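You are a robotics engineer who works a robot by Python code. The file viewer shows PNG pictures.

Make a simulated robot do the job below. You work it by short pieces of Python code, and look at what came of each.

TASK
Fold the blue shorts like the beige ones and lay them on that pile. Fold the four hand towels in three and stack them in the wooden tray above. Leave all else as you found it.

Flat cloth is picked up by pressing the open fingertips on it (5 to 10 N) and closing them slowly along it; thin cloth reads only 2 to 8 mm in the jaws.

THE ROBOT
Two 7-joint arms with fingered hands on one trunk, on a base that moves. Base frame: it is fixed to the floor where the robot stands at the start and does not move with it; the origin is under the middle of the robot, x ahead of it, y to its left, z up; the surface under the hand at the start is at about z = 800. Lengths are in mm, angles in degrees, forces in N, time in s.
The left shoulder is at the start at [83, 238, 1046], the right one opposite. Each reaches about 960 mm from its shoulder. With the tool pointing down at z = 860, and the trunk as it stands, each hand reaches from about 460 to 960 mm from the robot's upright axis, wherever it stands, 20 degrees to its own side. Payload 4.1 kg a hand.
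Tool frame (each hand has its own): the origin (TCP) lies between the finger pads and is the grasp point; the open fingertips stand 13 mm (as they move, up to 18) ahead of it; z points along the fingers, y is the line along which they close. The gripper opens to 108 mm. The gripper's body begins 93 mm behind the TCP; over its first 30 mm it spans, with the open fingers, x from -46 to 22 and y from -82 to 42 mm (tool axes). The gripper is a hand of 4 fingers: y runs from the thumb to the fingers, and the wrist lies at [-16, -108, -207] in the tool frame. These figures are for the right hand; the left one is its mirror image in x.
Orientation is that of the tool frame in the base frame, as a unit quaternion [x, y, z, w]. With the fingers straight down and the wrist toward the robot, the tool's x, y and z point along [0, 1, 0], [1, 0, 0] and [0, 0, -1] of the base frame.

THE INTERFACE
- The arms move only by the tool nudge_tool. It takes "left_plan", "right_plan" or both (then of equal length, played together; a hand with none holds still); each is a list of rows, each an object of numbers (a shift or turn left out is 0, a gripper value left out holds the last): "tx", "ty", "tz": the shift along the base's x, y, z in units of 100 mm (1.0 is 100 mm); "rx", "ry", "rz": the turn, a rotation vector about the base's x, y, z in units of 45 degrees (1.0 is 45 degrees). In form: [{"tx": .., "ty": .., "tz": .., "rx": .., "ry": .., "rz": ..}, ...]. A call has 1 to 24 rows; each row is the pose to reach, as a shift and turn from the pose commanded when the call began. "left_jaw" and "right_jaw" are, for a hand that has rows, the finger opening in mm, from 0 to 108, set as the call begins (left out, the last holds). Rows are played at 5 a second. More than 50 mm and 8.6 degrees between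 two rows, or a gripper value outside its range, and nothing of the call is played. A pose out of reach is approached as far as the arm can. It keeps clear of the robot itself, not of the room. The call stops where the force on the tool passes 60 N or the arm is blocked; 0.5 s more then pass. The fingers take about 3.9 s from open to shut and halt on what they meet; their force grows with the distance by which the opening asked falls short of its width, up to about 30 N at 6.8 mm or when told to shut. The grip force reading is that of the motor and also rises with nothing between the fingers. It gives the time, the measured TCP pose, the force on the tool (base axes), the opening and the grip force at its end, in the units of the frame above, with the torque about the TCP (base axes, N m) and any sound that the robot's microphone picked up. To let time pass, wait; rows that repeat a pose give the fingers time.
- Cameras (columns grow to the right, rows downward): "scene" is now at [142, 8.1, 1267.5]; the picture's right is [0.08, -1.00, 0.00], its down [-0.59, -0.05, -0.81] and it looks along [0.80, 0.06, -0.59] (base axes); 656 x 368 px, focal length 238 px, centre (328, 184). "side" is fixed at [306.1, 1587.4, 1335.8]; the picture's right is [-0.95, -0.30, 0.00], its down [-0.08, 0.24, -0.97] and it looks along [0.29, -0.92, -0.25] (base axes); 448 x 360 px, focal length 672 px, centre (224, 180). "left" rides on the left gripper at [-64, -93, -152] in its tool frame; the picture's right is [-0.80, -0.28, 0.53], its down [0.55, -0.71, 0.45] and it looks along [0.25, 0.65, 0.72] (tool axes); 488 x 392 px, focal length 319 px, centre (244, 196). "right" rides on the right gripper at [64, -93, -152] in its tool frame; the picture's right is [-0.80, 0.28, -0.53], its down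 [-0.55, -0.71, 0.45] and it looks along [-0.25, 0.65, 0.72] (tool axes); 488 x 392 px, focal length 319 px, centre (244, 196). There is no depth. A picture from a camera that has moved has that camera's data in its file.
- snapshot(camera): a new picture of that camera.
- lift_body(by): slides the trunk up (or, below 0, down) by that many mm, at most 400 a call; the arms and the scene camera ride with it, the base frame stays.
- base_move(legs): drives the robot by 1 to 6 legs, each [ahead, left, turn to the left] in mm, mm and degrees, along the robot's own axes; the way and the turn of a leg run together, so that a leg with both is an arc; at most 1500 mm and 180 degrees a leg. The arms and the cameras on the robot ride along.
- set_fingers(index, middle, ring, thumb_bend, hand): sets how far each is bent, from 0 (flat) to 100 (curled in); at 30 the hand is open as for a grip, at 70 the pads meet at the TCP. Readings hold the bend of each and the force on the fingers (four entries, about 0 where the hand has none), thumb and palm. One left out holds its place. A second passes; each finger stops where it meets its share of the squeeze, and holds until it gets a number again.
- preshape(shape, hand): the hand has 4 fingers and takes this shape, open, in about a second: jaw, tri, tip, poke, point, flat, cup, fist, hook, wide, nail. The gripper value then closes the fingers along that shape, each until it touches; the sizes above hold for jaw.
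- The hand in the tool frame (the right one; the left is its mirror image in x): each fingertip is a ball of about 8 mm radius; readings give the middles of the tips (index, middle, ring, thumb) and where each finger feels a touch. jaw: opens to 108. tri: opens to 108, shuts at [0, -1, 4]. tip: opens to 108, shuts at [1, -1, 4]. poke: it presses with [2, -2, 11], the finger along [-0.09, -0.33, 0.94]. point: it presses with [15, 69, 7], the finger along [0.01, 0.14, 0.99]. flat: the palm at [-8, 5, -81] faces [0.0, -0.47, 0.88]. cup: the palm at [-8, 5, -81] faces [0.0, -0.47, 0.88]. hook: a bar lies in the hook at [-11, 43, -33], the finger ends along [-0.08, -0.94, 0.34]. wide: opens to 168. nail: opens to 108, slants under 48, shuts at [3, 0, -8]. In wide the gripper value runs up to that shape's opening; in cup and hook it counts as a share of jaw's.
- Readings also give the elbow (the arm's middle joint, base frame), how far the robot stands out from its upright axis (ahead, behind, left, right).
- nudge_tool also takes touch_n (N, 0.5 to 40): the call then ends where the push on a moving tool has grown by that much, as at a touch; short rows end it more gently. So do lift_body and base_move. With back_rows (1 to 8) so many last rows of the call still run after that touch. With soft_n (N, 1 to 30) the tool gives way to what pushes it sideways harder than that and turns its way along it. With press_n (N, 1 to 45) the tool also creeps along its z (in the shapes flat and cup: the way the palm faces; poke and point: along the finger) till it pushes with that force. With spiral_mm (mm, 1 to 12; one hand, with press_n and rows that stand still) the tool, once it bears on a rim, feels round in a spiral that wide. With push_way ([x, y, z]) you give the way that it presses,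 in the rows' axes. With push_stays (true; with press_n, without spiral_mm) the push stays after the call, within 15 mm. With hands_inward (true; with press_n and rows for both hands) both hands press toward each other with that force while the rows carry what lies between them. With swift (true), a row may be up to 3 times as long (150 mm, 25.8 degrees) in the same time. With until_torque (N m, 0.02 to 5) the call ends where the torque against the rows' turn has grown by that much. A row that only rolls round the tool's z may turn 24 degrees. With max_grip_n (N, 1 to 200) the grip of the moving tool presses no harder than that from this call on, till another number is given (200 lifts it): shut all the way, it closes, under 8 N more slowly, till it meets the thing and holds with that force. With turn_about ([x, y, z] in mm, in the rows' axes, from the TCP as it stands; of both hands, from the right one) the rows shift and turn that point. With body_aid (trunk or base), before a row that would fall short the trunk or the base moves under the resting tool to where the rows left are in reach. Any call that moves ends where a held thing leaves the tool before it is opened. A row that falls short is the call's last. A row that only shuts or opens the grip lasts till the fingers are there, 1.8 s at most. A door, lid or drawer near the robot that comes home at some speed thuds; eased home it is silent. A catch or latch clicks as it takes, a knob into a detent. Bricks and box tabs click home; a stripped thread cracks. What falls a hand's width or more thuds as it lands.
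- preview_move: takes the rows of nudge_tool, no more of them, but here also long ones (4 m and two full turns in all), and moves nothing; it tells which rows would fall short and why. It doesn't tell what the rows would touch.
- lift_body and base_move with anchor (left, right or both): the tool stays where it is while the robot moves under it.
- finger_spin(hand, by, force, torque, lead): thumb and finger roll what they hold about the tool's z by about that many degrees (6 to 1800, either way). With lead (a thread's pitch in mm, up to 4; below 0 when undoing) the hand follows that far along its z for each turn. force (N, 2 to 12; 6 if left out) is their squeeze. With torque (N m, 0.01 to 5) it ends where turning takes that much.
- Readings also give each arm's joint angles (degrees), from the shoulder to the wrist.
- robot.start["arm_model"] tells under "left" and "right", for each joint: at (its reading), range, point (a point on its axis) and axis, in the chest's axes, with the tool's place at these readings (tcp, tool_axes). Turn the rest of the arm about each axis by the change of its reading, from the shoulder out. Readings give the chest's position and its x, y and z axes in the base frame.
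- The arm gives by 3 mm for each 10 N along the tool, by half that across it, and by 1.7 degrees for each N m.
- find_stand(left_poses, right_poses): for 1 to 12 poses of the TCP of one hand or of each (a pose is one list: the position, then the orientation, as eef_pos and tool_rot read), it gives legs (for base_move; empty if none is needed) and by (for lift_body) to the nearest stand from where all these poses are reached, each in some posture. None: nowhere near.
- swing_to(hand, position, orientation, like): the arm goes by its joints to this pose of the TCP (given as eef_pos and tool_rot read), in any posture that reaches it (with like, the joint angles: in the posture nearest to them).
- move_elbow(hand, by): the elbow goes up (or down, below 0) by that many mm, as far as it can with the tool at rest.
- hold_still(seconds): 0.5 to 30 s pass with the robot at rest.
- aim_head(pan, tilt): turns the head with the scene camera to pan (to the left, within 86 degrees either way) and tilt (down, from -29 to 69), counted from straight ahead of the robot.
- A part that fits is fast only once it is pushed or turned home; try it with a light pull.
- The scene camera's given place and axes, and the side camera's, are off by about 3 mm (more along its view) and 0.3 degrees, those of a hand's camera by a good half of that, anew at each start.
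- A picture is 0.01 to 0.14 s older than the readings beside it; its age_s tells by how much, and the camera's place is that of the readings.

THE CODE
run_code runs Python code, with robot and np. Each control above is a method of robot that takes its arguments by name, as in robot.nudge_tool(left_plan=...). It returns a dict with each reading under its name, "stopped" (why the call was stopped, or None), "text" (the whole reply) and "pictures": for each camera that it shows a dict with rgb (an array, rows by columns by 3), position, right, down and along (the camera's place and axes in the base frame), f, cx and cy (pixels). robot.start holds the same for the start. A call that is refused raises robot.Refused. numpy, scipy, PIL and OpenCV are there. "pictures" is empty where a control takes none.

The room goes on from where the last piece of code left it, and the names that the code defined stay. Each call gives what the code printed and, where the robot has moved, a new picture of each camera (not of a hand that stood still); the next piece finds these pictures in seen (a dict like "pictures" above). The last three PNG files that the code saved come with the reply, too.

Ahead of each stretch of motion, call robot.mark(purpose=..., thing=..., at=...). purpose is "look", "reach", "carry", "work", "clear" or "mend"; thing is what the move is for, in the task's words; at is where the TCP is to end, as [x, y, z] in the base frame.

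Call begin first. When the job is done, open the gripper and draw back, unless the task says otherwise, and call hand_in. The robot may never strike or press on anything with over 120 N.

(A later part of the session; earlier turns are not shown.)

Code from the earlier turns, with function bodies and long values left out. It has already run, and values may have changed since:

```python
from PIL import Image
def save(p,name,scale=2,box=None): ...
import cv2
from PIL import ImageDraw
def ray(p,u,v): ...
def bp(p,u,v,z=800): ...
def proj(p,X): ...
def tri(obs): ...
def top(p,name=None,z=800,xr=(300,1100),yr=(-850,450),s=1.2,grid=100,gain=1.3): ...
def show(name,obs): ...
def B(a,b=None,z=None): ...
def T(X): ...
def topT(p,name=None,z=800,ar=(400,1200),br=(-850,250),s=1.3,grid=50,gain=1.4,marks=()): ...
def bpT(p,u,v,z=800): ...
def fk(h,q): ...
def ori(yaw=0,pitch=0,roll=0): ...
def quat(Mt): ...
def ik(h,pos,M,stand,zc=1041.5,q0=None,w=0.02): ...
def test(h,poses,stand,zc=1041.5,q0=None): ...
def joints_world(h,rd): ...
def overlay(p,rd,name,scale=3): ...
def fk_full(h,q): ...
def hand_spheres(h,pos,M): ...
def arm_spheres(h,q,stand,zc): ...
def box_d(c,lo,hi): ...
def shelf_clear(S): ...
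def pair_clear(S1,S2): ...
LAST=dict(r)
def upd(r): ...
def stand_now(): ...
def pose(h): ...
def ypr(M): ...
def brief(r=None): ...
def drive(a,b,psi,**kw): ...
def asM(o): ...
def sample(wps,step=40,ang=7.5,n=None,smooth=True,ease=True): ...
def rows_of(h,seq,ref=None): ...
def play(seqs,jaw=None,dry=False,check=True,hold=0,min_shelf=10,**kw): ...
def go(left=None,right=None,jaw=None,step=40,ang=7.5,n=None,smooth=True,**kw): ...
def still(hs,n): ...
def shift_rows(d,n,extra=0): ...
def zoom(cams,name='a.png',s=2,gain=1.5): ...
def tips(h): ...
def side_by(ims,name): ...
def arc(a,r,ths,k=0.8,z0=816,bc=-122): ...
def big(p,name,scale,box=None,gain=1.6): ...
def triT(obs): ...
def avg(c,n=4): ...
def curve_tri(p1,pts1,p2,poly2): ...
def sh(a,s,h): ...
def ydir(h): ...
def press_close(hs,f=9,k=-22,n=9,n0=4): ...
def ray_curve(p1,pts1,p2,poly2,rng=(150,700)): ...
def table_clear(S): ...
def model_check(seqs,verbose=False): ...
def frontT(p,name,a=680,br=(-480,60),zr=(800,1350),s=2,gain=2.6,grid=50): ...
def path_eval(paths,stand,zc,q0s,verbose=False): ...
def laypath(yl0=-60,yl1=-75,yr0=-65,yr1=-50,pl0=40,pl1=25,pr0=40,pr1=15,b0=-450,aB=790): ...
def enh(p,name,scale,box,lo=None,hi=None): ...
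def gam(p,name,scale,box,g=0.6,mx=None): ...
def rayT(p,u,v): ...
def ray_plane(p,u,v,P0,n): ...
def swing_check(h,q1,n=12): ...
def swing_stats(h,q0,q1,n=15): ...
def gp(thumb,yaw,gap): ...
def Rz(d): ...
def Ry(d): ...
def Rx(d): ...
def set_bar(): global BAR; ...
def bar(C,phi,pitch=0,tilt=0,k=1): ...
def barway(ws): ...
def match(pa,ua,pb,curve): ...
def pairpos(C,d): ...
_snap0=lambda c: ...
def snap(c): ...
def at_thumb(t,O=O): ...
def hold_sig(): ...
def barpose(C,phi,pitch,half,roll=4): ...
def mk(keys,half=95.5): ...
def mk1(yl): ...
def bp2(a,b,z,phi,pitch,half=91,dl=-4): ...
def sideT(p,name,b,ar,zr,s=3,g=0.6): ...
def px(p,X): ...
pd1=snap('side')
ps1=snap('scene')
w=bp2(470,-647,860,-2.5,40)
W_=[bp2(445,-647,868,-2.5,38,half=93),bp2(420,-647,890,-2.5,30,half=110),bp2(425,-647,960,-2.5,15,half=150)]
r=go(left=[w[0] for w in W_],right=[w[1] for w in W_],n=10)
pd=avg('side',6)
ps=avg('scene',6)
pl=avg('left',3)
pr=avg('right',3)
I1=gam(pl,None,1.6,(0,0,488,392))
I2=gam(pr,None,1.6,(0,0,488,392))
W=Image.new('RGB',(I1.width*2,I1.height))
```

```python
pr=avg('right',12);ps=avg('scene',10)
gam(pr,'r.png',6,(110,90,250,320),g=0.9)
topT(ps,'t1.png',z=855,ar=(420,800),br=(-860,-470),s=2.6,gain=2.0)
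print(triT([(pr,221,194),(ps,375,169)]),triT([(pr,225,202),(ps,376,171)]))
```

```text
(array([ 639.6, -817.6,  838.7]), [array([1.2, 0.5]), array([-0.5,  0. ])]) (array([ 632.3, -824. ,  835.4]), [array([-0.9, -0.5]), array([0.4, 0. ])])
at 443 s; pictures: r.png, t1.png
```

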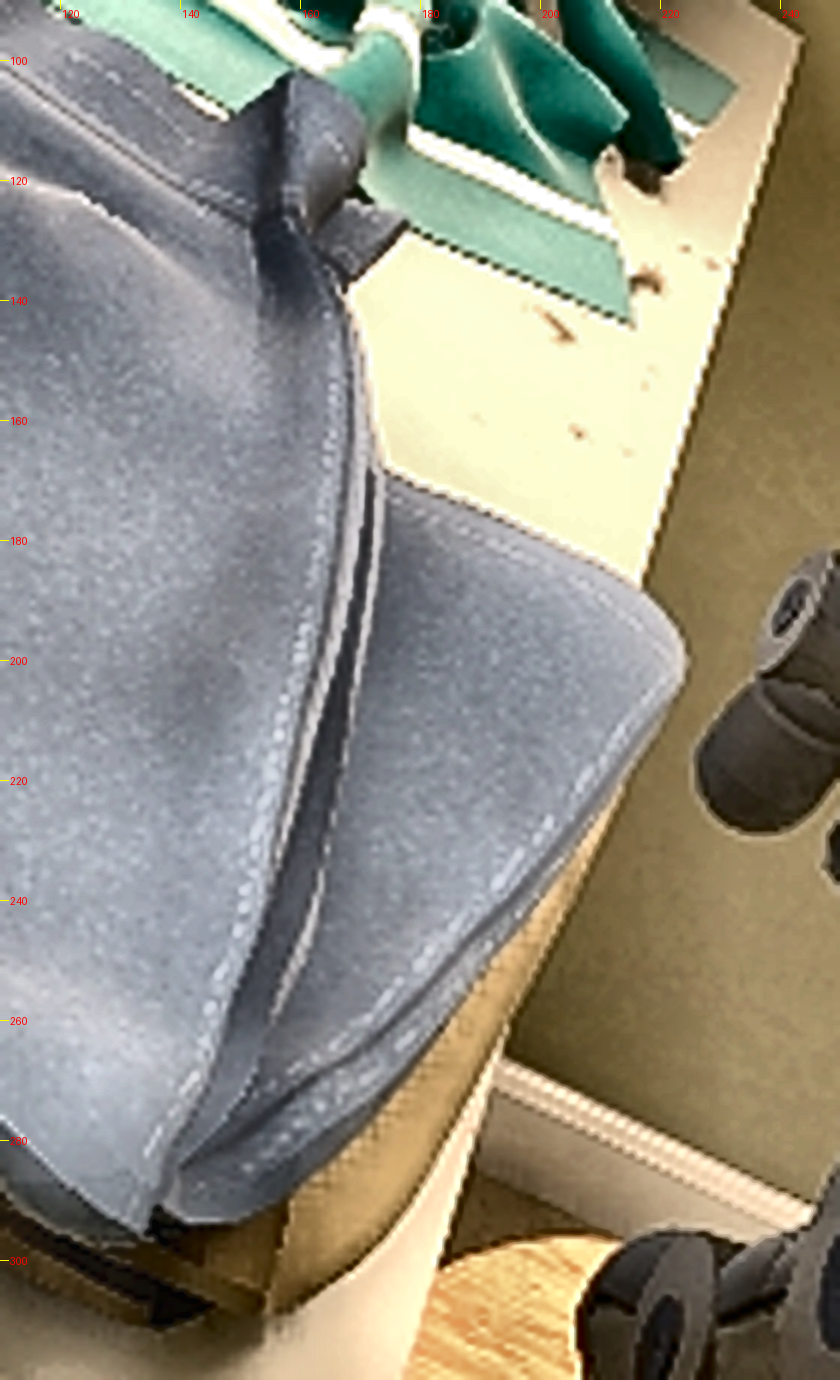

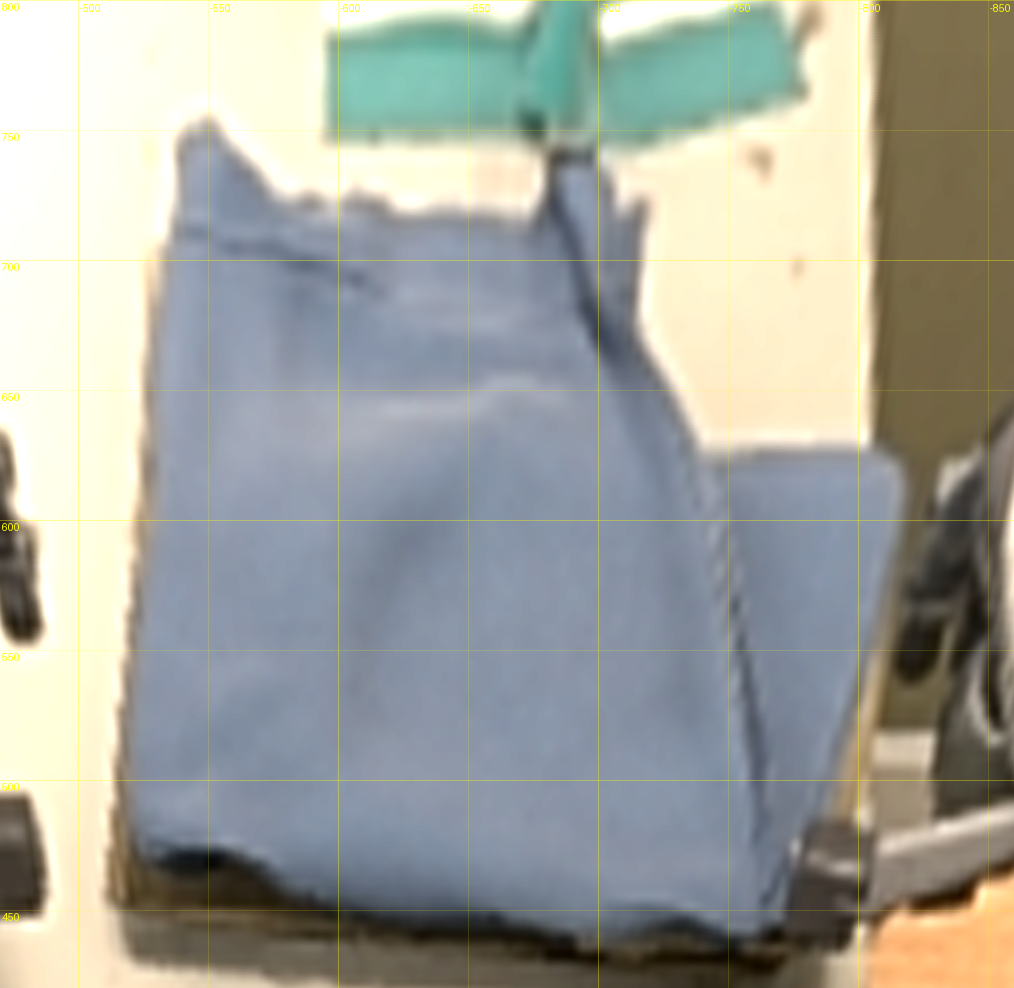

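```python
pl=avg('left',8)
I1=topT(pr,None,z=802,ar=(740,1150),br=(-830,-520),s=1.6,gain=1.6);I2=topT(pl,None,z=802,ar=(740,1150),br=(-830,-520),s=1.6,gain=1.6);I3=topT(ps,None,z=802,ar=(740,1150),br=(-830,-520),s=1.6,gain=1.6)
W=Image.new('RGB',(I1.width*3,I1.height));[W.paste(I,(i*I1.width,0)) for i,I in enumerate((I2,I3,I1))];W.save('t1.png')
def crop(p,name,s,box,gain=1.6):
    x0,y0,x1,y1=box;im=np.clip(p['rgb'][y0:y1,x0:x1].astype(np.float32)*gain,0,255).astype(np.uint8)
    I=Image.fromarray(cv2.resize(im,None,fx=s,fy=s,interpolation=cv2.INTER_CUBIC));d=ImageDraw.Draw(I,'RGBA');st=20
    for x in range((x0//st+1)*st,x1,st): d.line([((x-x0)*s,0),((x-x0)*s,8)],fill=(255,255,0,255));d.text(((x-x0)*s+2,8),str(x),fill=(255,255,0,255))
    for y in range((y0//st+1)*st,y1,st): d.line([(0,(y-y0)*s),(8,(y-y0)*s)],fill=(255,255,0,255));d.text((10,(y-y0)*s-5),str(y),fill=(255,255,0,255))
    if name: I.save(name)
    return I
def row(Is,name):
    W=Image.new('RGB',(sum(I.width for I in Is),max(I.height for I in Is)));x=0
    for I in Is: W.paste(I,(x,0));x+=I.width
    W.save(name)
row([crop(pl,None,5,(240,35,390,150)),crop(pr,None,5,(100,35,250,150))],'r.png')
crop(ps,'s.png',5,(140,95,380,160))
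```

```text
at 443 s; pictures: t1.png, r.png, s.png
```

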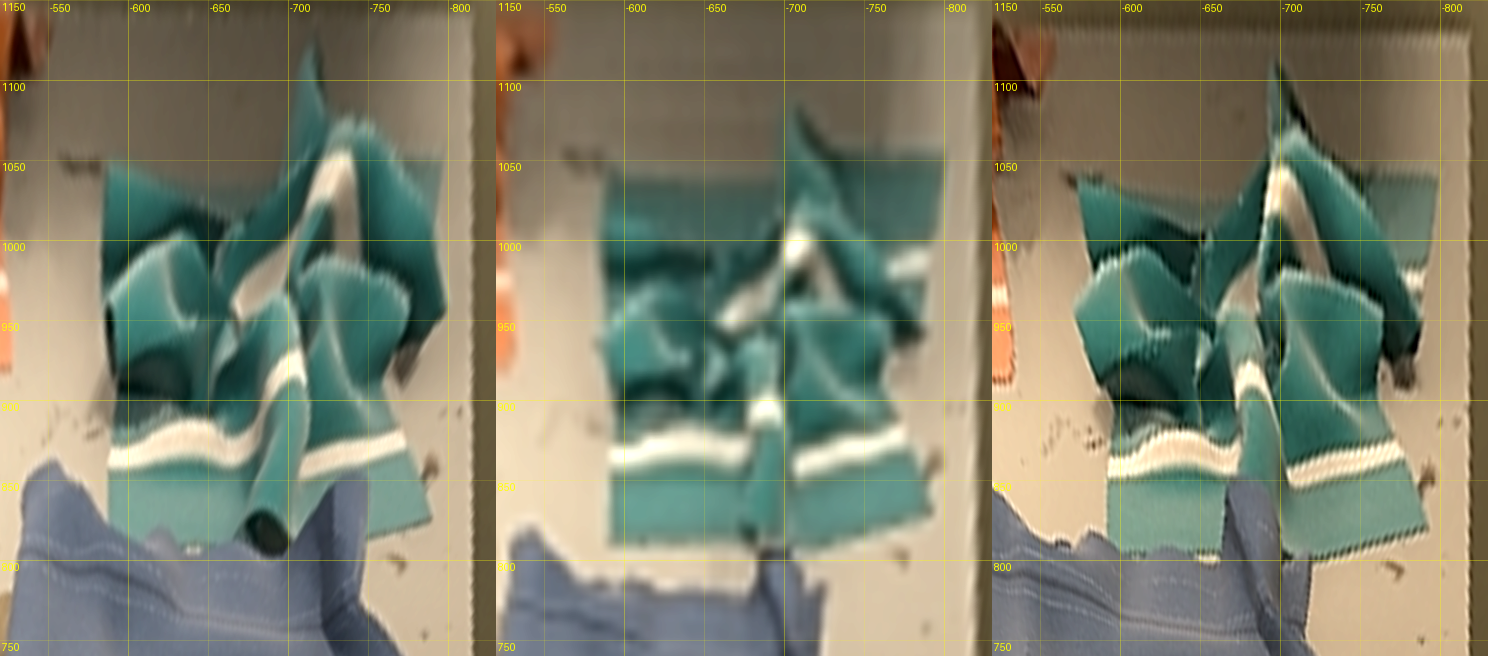

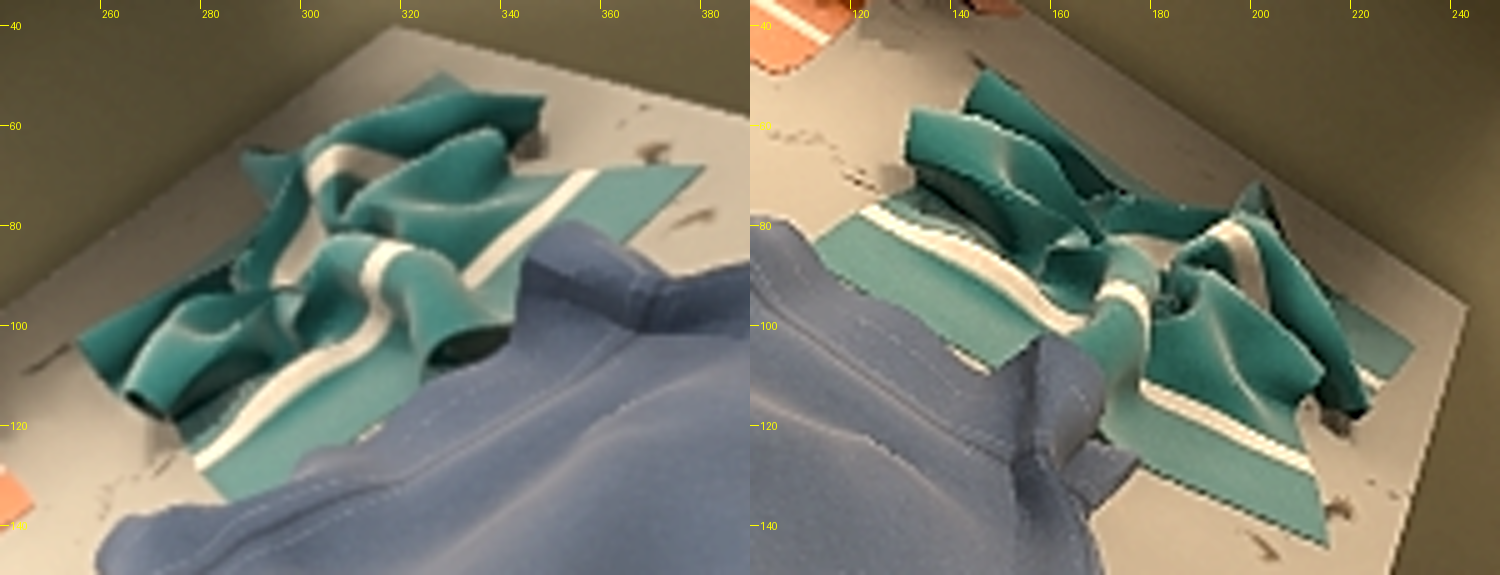

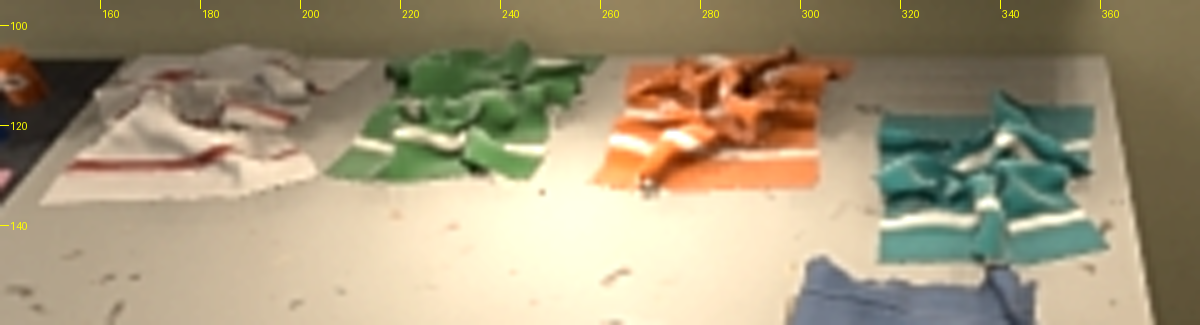

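```python
def corner_grip(h,corner,edge_dir,inset=22,out=12,gap=30,yaw=None):
    """near-edge scoop, thumb outside. edge_dir: unit (a,b) along the edge away from the corner. returns tcp(a,b), yaw"""
    e=np.array(edge_dir,float);e/=np.linalg.norm(e);n=np.array([-e[1],e[0]]);n=n if n[0]>0 else -n
    yw=np.degrees(np.arctan2(n[1],n[0])) if yaw is None else yaw
    th=np.array(corner,float)+inset*e-out*n
    return gp(th,yw,gap),yw
gl,yl=corner_grip('left',(805,-590),(0,-1),yaw=-8);gr,yr=corner_grip('right',(823,-791),(-23,91));print(gl,yl,gr,yr)
robot.mark(purpose='reach',thing='teal hand towel (near corners)',at=B(*gl,815).tolist())
r=drive(40,-690,0);brief(r)
r=go(left=[((740,-595,945),ori(yl,6,-4)),((*(gl-[4,0]),872),ori(yl,0,-4))],right=[((745,-790,945),ori(yr-4,6,4)),((*(gr-[4,0]),872),ori(yr,0,4))],jaw=30,n=11);brief(r)
pl=avg('left',4);pr=avg('right',4)
mk_=[t[:2] for h in('left','right') for t in tips(h)]
row([topT(p,None,z=802,ar=(740,960),br=(-830,-540),s=2.6,gain=1.6,marks=mk_,grid=20) for p in(pl,pr)],'t1.png')
```

```text
[ 815.8 -615.2] -8 [ 828.3 -767. ] 14.184294248270813
stopped: None | t 445.5 {}
left [ 594.4 -543.   960.6] ypr [-5.8 14.6 -4.4] F [ 0.8 -0.9 -0.3] gap 43.9 grip 0.1 ff [0.0, 0.1, 0.1, 0.0, 0.0, 0.1] q [ 50.  60. -79. 136.   5. -75.  96.]
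right [ 584.9 -843.4  961.3] ypr [-2.  15.2  3.7] F [0.2 0.8 0.5] gap 44.9 grip 0.1 ff [0.1, 0.0, 0.0, 0.1, 0.0, 0.0] q [ 44.  56. -74. 137.   3. -87.  96.]
stand [  41.7 -688.5    0.2] 1256.2
11 rows {'shelf': 111, 'pair': 34, 'table': 169, 'err': 0} reach ok
stopped: None | t 448.1 {}
left [ 812.1 -614.9  871.5] ypr [-7.7  0.  -4.1] F [1.2 0.5 0.7] gap 28.6 grip 0.1 ff [0.1, 0.0, 0.1, 0.1, 0.1, 0.1] q [ 66.  34. -81.  80.  40. -51.  71.]
right [ 824.6 -766.4  871.7] ypr [14.6  0.1  3.9] F [ 1.5  1.7 -0.2] gap 30.0 grip 0.1 ff [0.0, 0.0, 0.0, 0.0, 0.0, 0.1] q [ 64.  34. -77.  77.  45. -48.  58.]
stand [  41.7 -688.5    0.2] 1255.5
at 448 s; pictures: scene, right, left, side, t1.png
```

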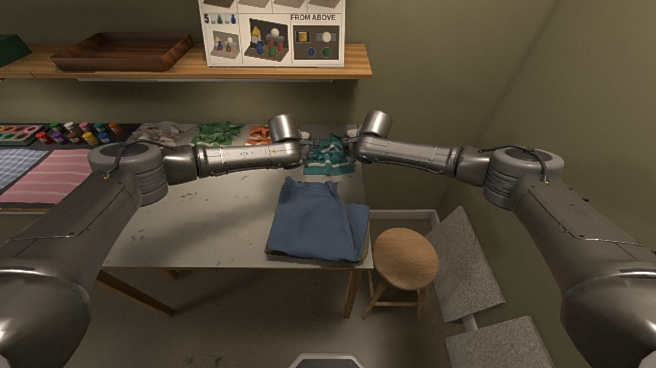

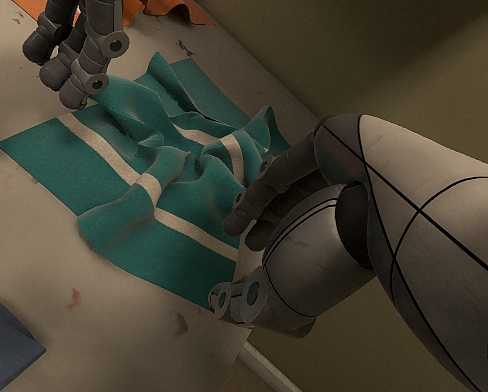

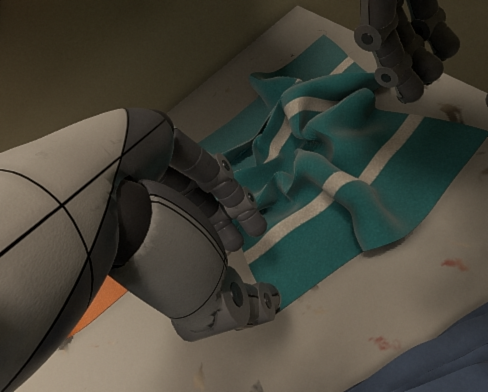

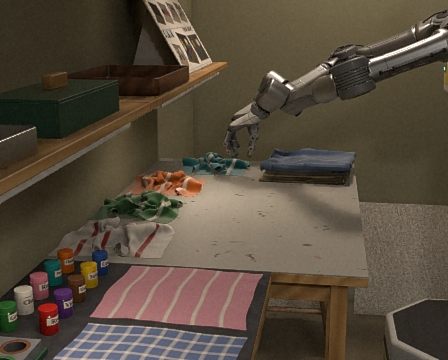

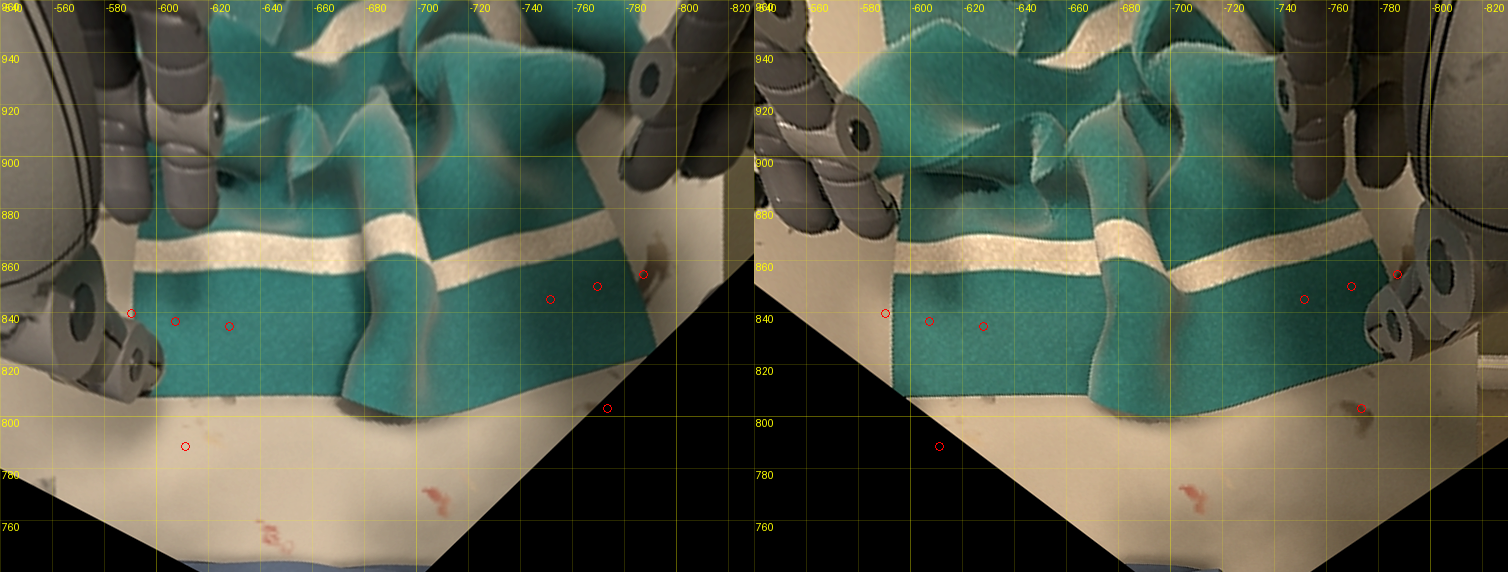

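```python
gl,yl=corner_grip('left',(808,-592),(0,-1),yaw=-8);gr,yr=corner_grip('right',(824,-792),(-24,92))
r=go(left=[((*gl,816),ori(yl,0,-3))],right=[((*gr,816),ori(yr,0,3))],n=5);brief(r)
r=press_close(['left','right'],f=6,k=-15,n=7,n0=3);hold_sig()
pl=avg('left',2);pr=avg('right',2)
row([crop(pl,None,3,(160,140,420,380)),crop(pr,None,3,(70,140,330,380))],'r.png')
```

```text
5 rows {'shelf': 121, 'pair': 28, 'table': 113, 'err': 0} reach ok
stopped: None | t 449.5 {}
left [ 818.6 -618.   816.2] ypr [-8.4  0.2 -3.1] F [ 1.  -0.6 -0.8] gap 28.6 grip 0.0 ff [0.0, 0.1, 0.0, 0.1, 0.1, 0.0] q [ 63.  29. -82.  72.  37. -46.  70.]
right [ 829.3 -768.8  816.1] ypr [14.4 -0.2  3.4] F [-0.6  1.   0.8] gap 30.0 grip 0.1 ff [0.1, 0.0, 0.1, 0.0, 0.1, 0.0] q [ 61.  29. -78.  68.  42. -43.  56.]
stand [  41.7 -688.5    0.2] 1255.5
stopped: None | t 450.3 {}
left [ 819.5 -617.9  813.2] ypr [-8.3  0.6 -3. ] F [ 0.9 -1.6  4.2] gap 28.8 grip 0.0 ff [0.0, 0.0, 0.0, 0.0, 0.0, 0.1] q [ 62.  29. -82.  71.  36. -46.  70.]
right [ 829.4 -768.   813.4] ypr [14.5  0.1  3.4] F [-0.4  0.9  5. ] gap 30.2 grip 0.1 ff [0.1, 0.0, 0.0, 0.0, 0.0, 0.0] q [ 61.  29. -78.  68.  42. -42.  56.]
stand [  41.7 -688.5    0.2] 1255.6
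stopped: None | t 452.4 {}
left [ 804.9 -616.7  812.9] ypr [-8.4  0.2 -2.6] F [ 1.5 -1.7  5.4] gap 0.0 grip 30.0 ff [0.0, 0.0, 0.1, 0.0, 0.1, 0.1] q [ 61.  30. -82.  74.  35. -48.  71.]
right [ 815.  -772.8  813.9] ypr [14.4 -0.   3.4] F [0.2 1.6 1.7] gap 0.0 grip 30.2 ff [0.1, 0.0, 0.1, 0.1, 0.0, 0.0] q [ 60.  31. -77.  72.  40. -44.  58.]
stand [  41.6 -688.5    0.2] 1255.4
[[[-9.1, 0.5, 4.1], [10.6, 5.3, 3.9], [27.7, 0.3, -0.3], [-2.1, -5.4, 3.3]], [[10.0, 4.5, 5.6], [-10.1, -0.5, 1.1], [-26.5, 0.3, 0.1], [3.4, -0.2, 2.3]]]
left [ 9.2 16.6 30.6] right [ 8.7 13.6 30. ]
at 455 s; pictures: scene, right, left, side, r.png
```

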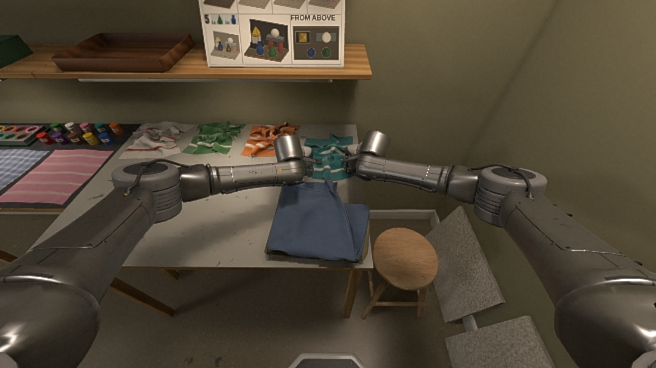

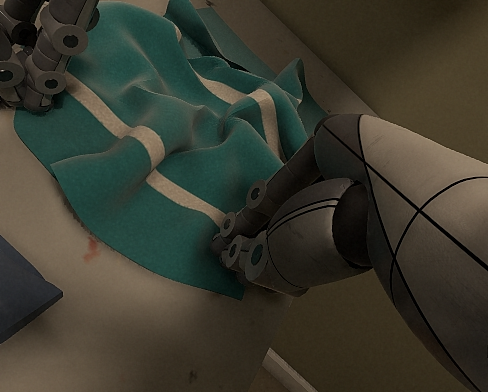

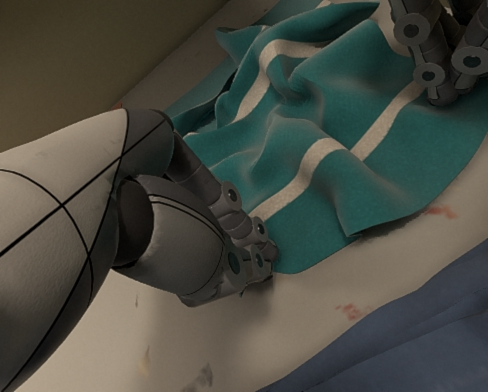

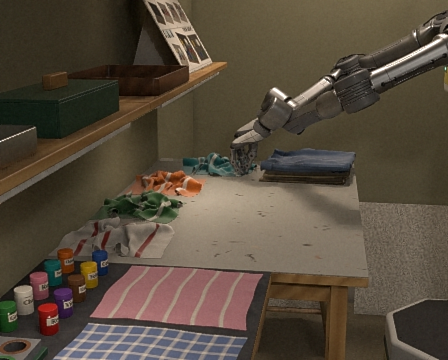

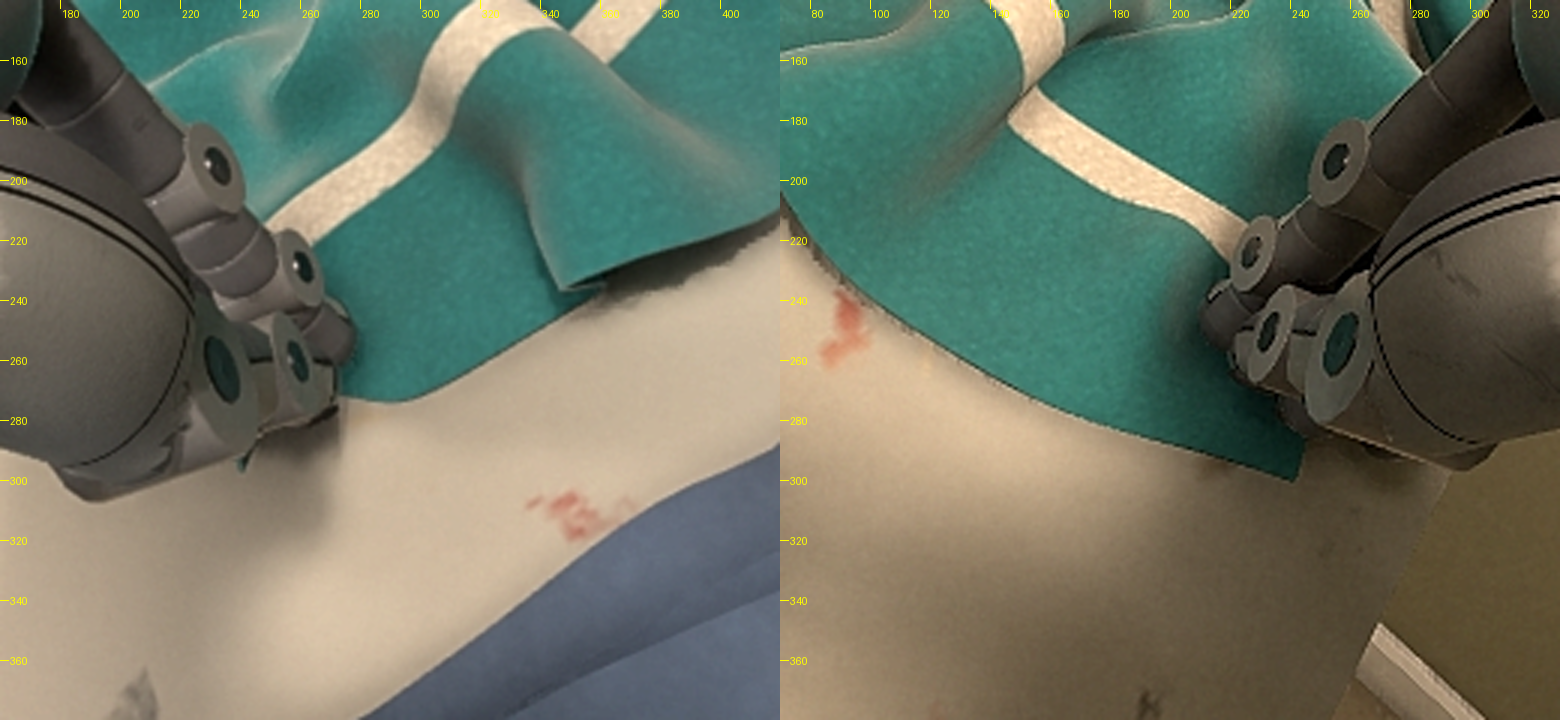

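```python
robot.mark(purpose='mend',thing='teal hand towel (pinch the near corners again)',at=B(805,-617,815).tolist())
r=go(left=[((803,-617,842),ori(-8,4,-3))],right=[((812,-770,842),ori(10,4,3))],jaw=34,n=6);brief(r)
pl=avg('left',3);pr=avg('right',3)
mk_=[t[:2] for h in('left','right') for t in tips(h)]
row([topT(p,None,z=802,ar=(720,940),br=(-830,-540),s=2.6,gain=1.6,marks=mk_,grid=20) for p in(pl,pr)],'t1.png')
print(LAST['left_fingertips'],LAST['right_fingertips'])
```

```text
6 rows {'shelf': 151, 'pair': 25, 'table': 118, 'err': 0} reach ok
stopped: None | t 457.7 {}
left [ 802.1 -616.   838.1] ypr [-7.8  3.7 -2.9] F [ 0.3 -1.2  0.4] gap 34.0 grip 0.2 ff [0.1, 0.0, 0.1, 0.0, 0.0, 0.0] q [ 60.  33. -80.  80.  29. -50.  75.]
right [ 811.3 -769.9  839.4] ypr [9.7 4.1 2.5] F [ 0.9  0.6 -0.4] gap 32.8 grip 0.0 ff [0.0, 0.0, 0.0, 0.0, 0.0, 0.0] q [ 58.  32. -74.  79.  29. -50.  68.]
stand [  41.7 -688.5    0.2] 1255.4
[[-8.9, 25.2, 3.9], [9.8, 24.3, 3.7], [28.4, 24.8, -0.3], [1.8, -25.9, 2.7]] [[9.5, 23.7, 4.4], [-11.0, 24.3, 4.1], [-27.2, 24.7, 0.1], [-1.7, -24.6, 3.5]]
at 458 s; pictures: scene, right, left, side, t1.png
```

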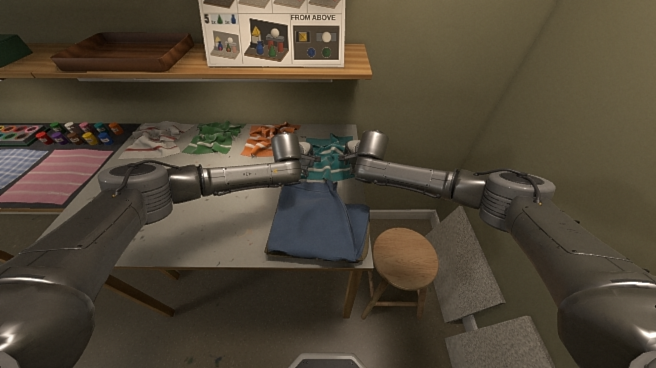

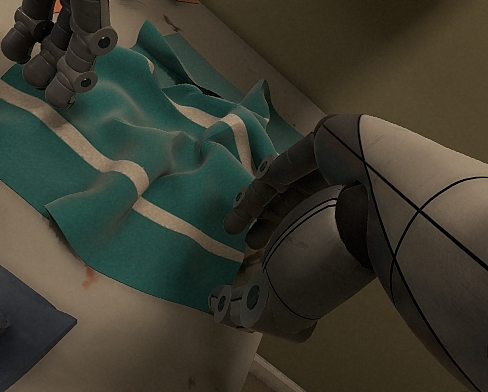

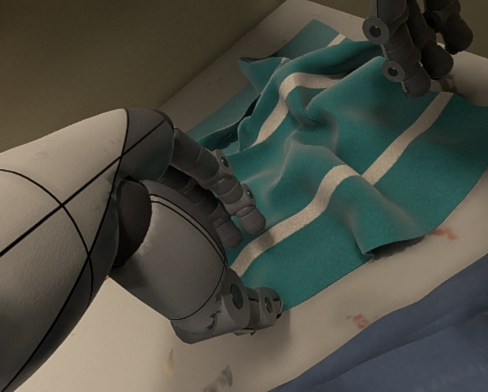

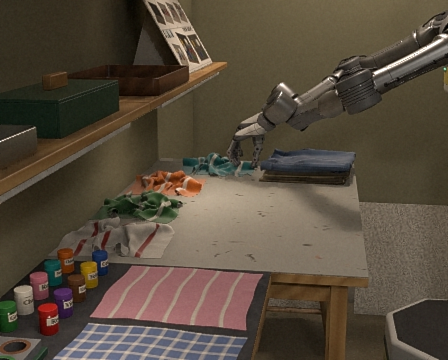

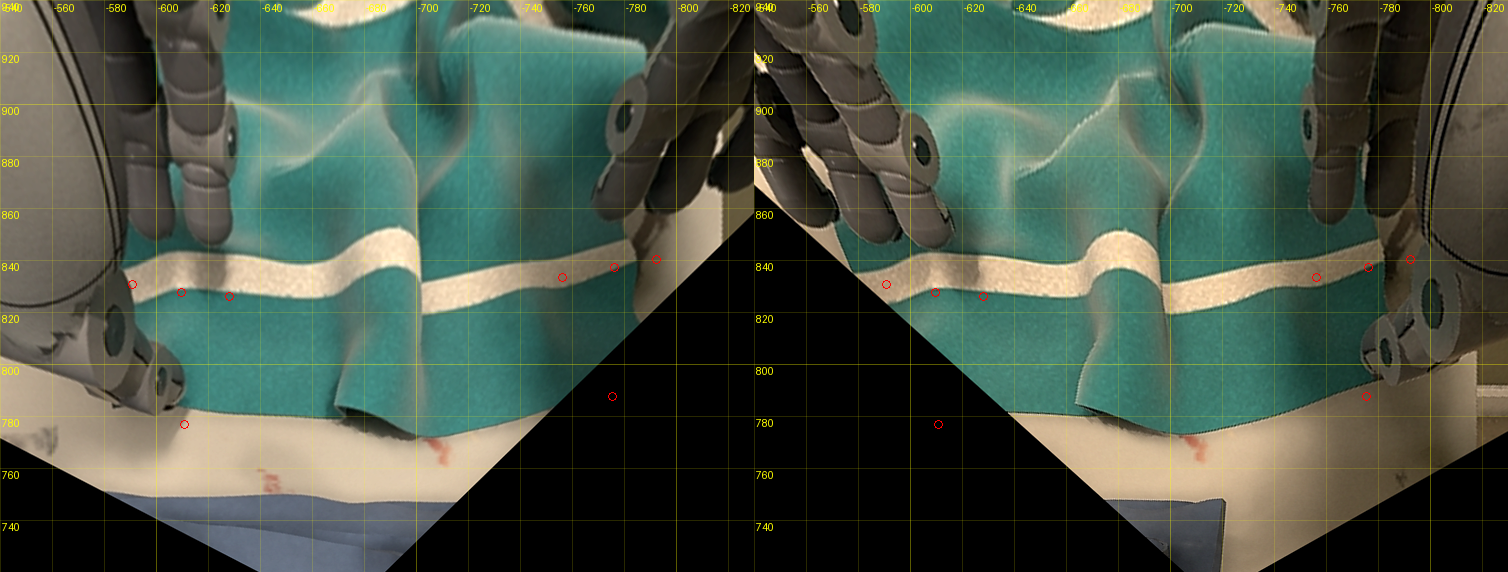

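```python
gl,yl=corner_grip('left',(782,-595),(0,-1),out=-6,gap=30,yaw=-6);gr,yr=corner_grip('right',(795,-793),(-22,85),inset=27,out=-6,gap=30,yaw=11);print(gl,gr)
r=go(left=[((*gl,817),ori(yl,1.8,-1))],right=[((*gr,817),ori(yr,1.5,1))],n=4,jaw=30);brief(r);print(tips('left'),tips('right'))
r=upd(robot.nudge_tool(**still(['left','right'],4),press_n=9));print(r['text']);print(tips('left'),tips('right'))
```

```text
[ 810.9 -619.4] [ 816.6 -761. ]
4 rows {'shelf': 155, 'pair': -1, 'table': 113, 'err': 0} reach ok
stopped: None | t 459.0 {}
left [ 811.1 -619.9  817. ] ypr [-6.1  2.  -1.6] F [-0.7 -0.3 -0.9] gap 29.8 grip 0.1 ff [0.1, 0.0, 0.0, 0.0, 0.0, 0.0] q [ 61.  29. -80.  74.  31. -50.  74.]
right [ 817.1 -760.3  817.6] ypr [11.   1.3  1.3] F [ 0.4 -0.4  0.8] gap 31.3 grip 0.1 ff [0.1, 0.0, 0.0, 0.1, 0.0, 0.0] q [ 59.  29. -76.  72.  33. -49.  64.]
stand [  41.7 -688.5    0.2] 1255.4
[[ 831.7 -631.4  813.8]
 [ 834.8 -612.4  813.8]
 [ 836.9 -595.   816.4]
 [ 788.7 -616.1  813.4]] [[ 837.3 -747.5  814.6]
 [ 841.6 -765.8  813.4]
 [ 844.9 -782.4  818.3]
 [ 794.5 -765.6  814.3]]
clock: 460.0
left_eef_pos: [896.2, -488.6, 813.7]
left_tool_rot: [0.69, 0.723, 0.005, 0.017]
left_ft_force: [-0.4, 0.9, 8.0]
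left_mean force: [-0.36, 0.48, 5.41]
left_torque: [0.05, 0.08, 0.08]
left_finger_gap: 30.7
left_grip_force: 0.1
left_shape: jaw
left_bend: [59.0, 59.0, 59.0, 58.0]
left_finger forces: [0.0, 0.1, 0.0, 0.0, 0.1, 0.1]
left_fingertips: [[-9.4, 23.4, 4.5], [10.0, 22.6, 3.7], [27.5, 23.0, 0.6], [1.5, -22.8, 2.8]]
left_joint angles: [60.7, 28.3, -80.7, 72.7, 31.0, -50.1, 73.4]
left_elbow: [510.0, -282.0, 1105.0]
right_eef_pos: [923.4, -625.7, 813.8]
right_tool_rot: [0.574, 0.819, 0.015, -0.002]
right_ft_force: [0.2, -2.5, 11.1]
right_mean force: [0.37, -0.89, 4.48]
right_torque: [-0.06, 0.49, 0.09]
right_finger_gap: 31.5
right_grip_force: 0.1
right_shape: jaw
right_bend: [59.0, 59.0, 59.0, 58.0]
right_finger forces: [0.0, 0.1, 0.0, 0.0, 0.0, 0.1]
right_fingertips: [[8.6, 22.2, 3.7], [-10.2, 22.9, 4.5], [-27.0, 23.1, -0.8], [-1.6, -23.1, 3.7]]
right_joint angles: [58.7, 28.0, -75.8, 71.1, 33.4, -47.9, 63.1]
right_elbow: [607.0, -939.0, 1095.0]
left joints allow a turn about the tool's z of: [40.0, -30.0]
right joints allow a turn about the tool's z of: [30.0, -30.0]
trunk travel left (down, up): [-763.0, 177.0]
robot x, y, heading: [146.5, -674.0, 9.0]
stands out: [840.0, 290.0, 410.0, 400.0]
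chest position: [145.6, -675.0, 1255.7]
chest axes: [[0.9879, 0.1553, -0.0029], [-0.1553, 0.9879, -0.0001], [0.0028, 0.0005, 1.0]]
head pan, tilt: [0.0, 48.0]
[[ 833.3 -631.9  810.1]
 [ 834.5 -612.5  810.5]
 [ 836.7 -595.1  813.3]
 [ 788.5 -616.1  810.2]] [[ 837.  -746.8  810.8]
 [ 841.3 -765.1  809.6]
 [ 844.7 -781.6  814.6]
 [ 794.5 -765.5  809.6]]
at 460 s; pictures: scene, right, left, side
```

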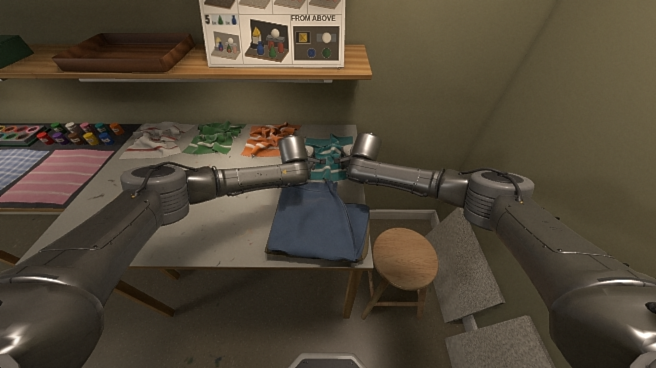

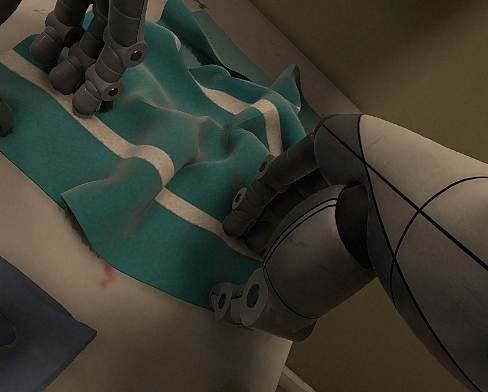

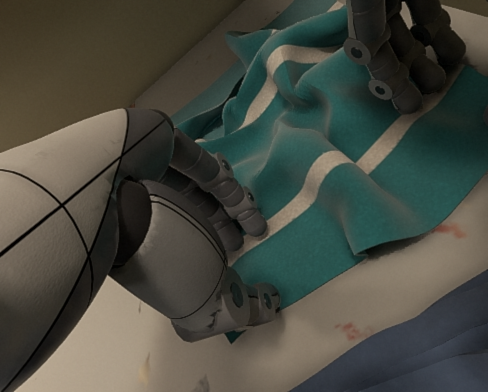

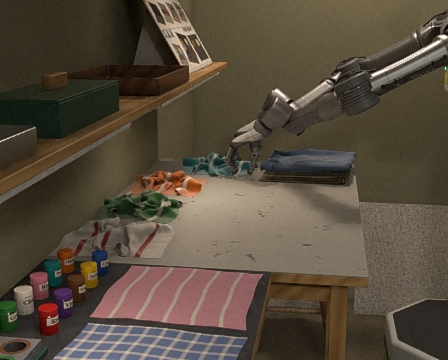

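```python
robot.mark(purpose='work',thing='teal hand towel (pinch)',at=B(811,-620,814).tolist())
r=upd(robot.nudge_tool(**still(['left','right'],8),left_jaw=0,right_jaw=0,press_n=8));brief(r);hold_sig();print(LAST['left_fingertips'],LAST['right_fingertips'])
pl=avg('left',2);pr=avg('right',2)
row([crop(pl,None,3,(160,140,420,380)),crop(pr,None,3,(70,140,330,380))],'r.png')
```

```text
stopped: None | t 464.5 {}
left [ 811.5 -620.   811.7] ypr [-6.1  2.1 -1.2] F [-0.5  1.6  7.9] gap 0.0 grip 29.8 ff [0.0, 0.1, 0.0, 0.0, 0.1, 0.0] q [ 60.  28. -80.  72.  30. -50.  74.]
right [ 816.6 -758.8  815.1] ypr [11.2  1.5  1.2] F [-0.6  0.1  7.9] gap 0.0 grip 30.0 ff [0.1, 0.1, 0.1, 0.0, 0.1, 0.1] q [ 59.  28. -76.  71.  33. -48.  63.]
stand [  41.7 -688.5    0.2] 1255.5
left [ 8.9 14.5 30.2] right [15.3 14.3 28.8] 
[[-9.8, -0.6, 3.7], [11.8, -7.4, -0.2], [27.5, -0.9, -0.1], [-2.4, -4.7, 0.9]] [[9.6, 4.0, 4.6], [-8.6, 2.6, 5.2], [-27.0, -0.1, 1.3], [0.5, -8.3, 3.9]]
at 465 s; pictures: scene, right, left, side, r.png
```

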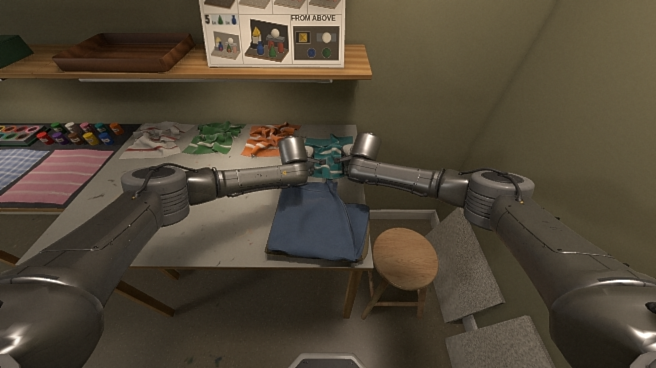

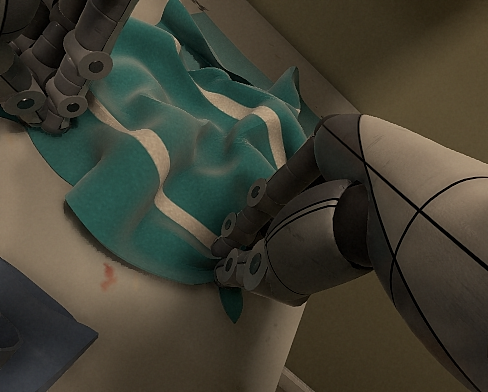

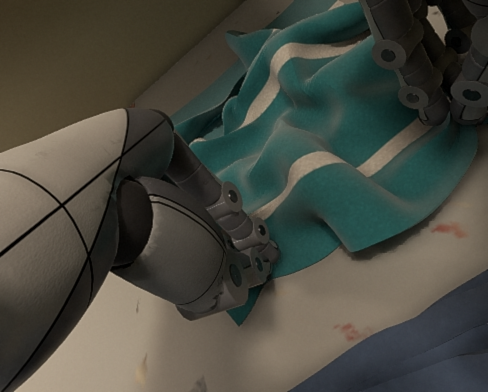

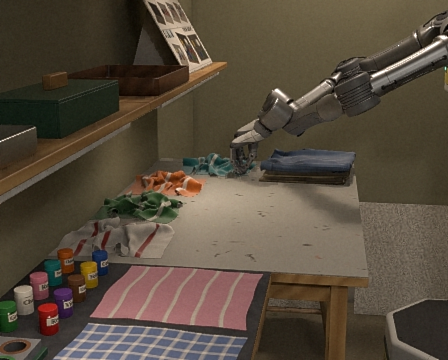

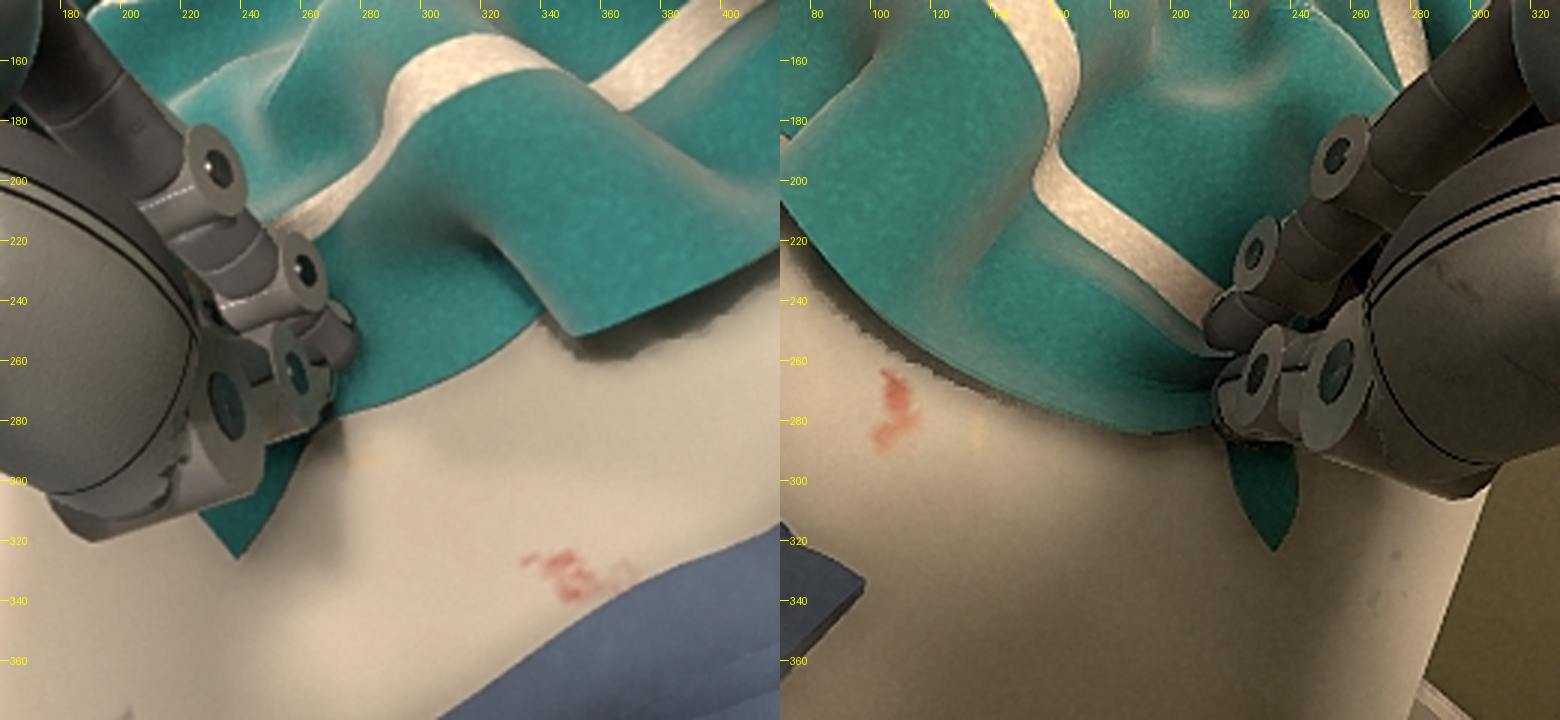

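```python
r=go(left=[((809,-612,852),ori(-7,2,-3))],right=[((815,-764,852),ori(10,2,3))],n=5);brief(r);hold_sig();print(LAST['left_fingertips'],LAST['right_fingertips'])
pl=avg('left',2);pr=avg('right',2)
row([crop(pl,None,1.6,(0,0,488,392)),crop(pr,None,1.6,(0,0,488,392))],'r.png')
```

```text
5 rows {'shelf': 143, 'pair': 7, 'table': 123, 'err': 0} reach ok
stopped: None | t 466.0 {}
left [ 808.5 -611.4  848.2] ypr [-6.8  1.9 -3.1] F [ 0.9 -0.5  0. ] gap 0.0 grip 3.0 ff [0.0, 0.0, 0.0, 0.1, 0.1, 0.0] q [ 61.  33. -78.  80.  33. -52.  72.]
right [ 815.3 -765.3  848.2] ypr [10.1  1.7  3.2] F [ 0.5  1.2 -0.3] gap 0.0 grip 29.7 ff [0.1, 0.0, 0.0, 0.0, 0.0, 0.0] q [ 59.  32. -73.  78.  34. -51.  64.]
stand [  41.7 -688.5    0.2] 1255.4
left [11.8 13.1 31.4] right [14.5 13.8 28.8] 
[[-10.0, 4.5, 4.8], [10.4, -4.2, 0.1], [27.8, 3.6, -0.1], [-2.7, -3.7, 0.6]] [[8.5, 3.7, 5.1], [-8.9, 1.8, 4.8], [-27.0, -0.1, 1.3], [0.5, -8.3, 3.9]]
at 466 s; pictures: scene, right, left, side, r.png
```

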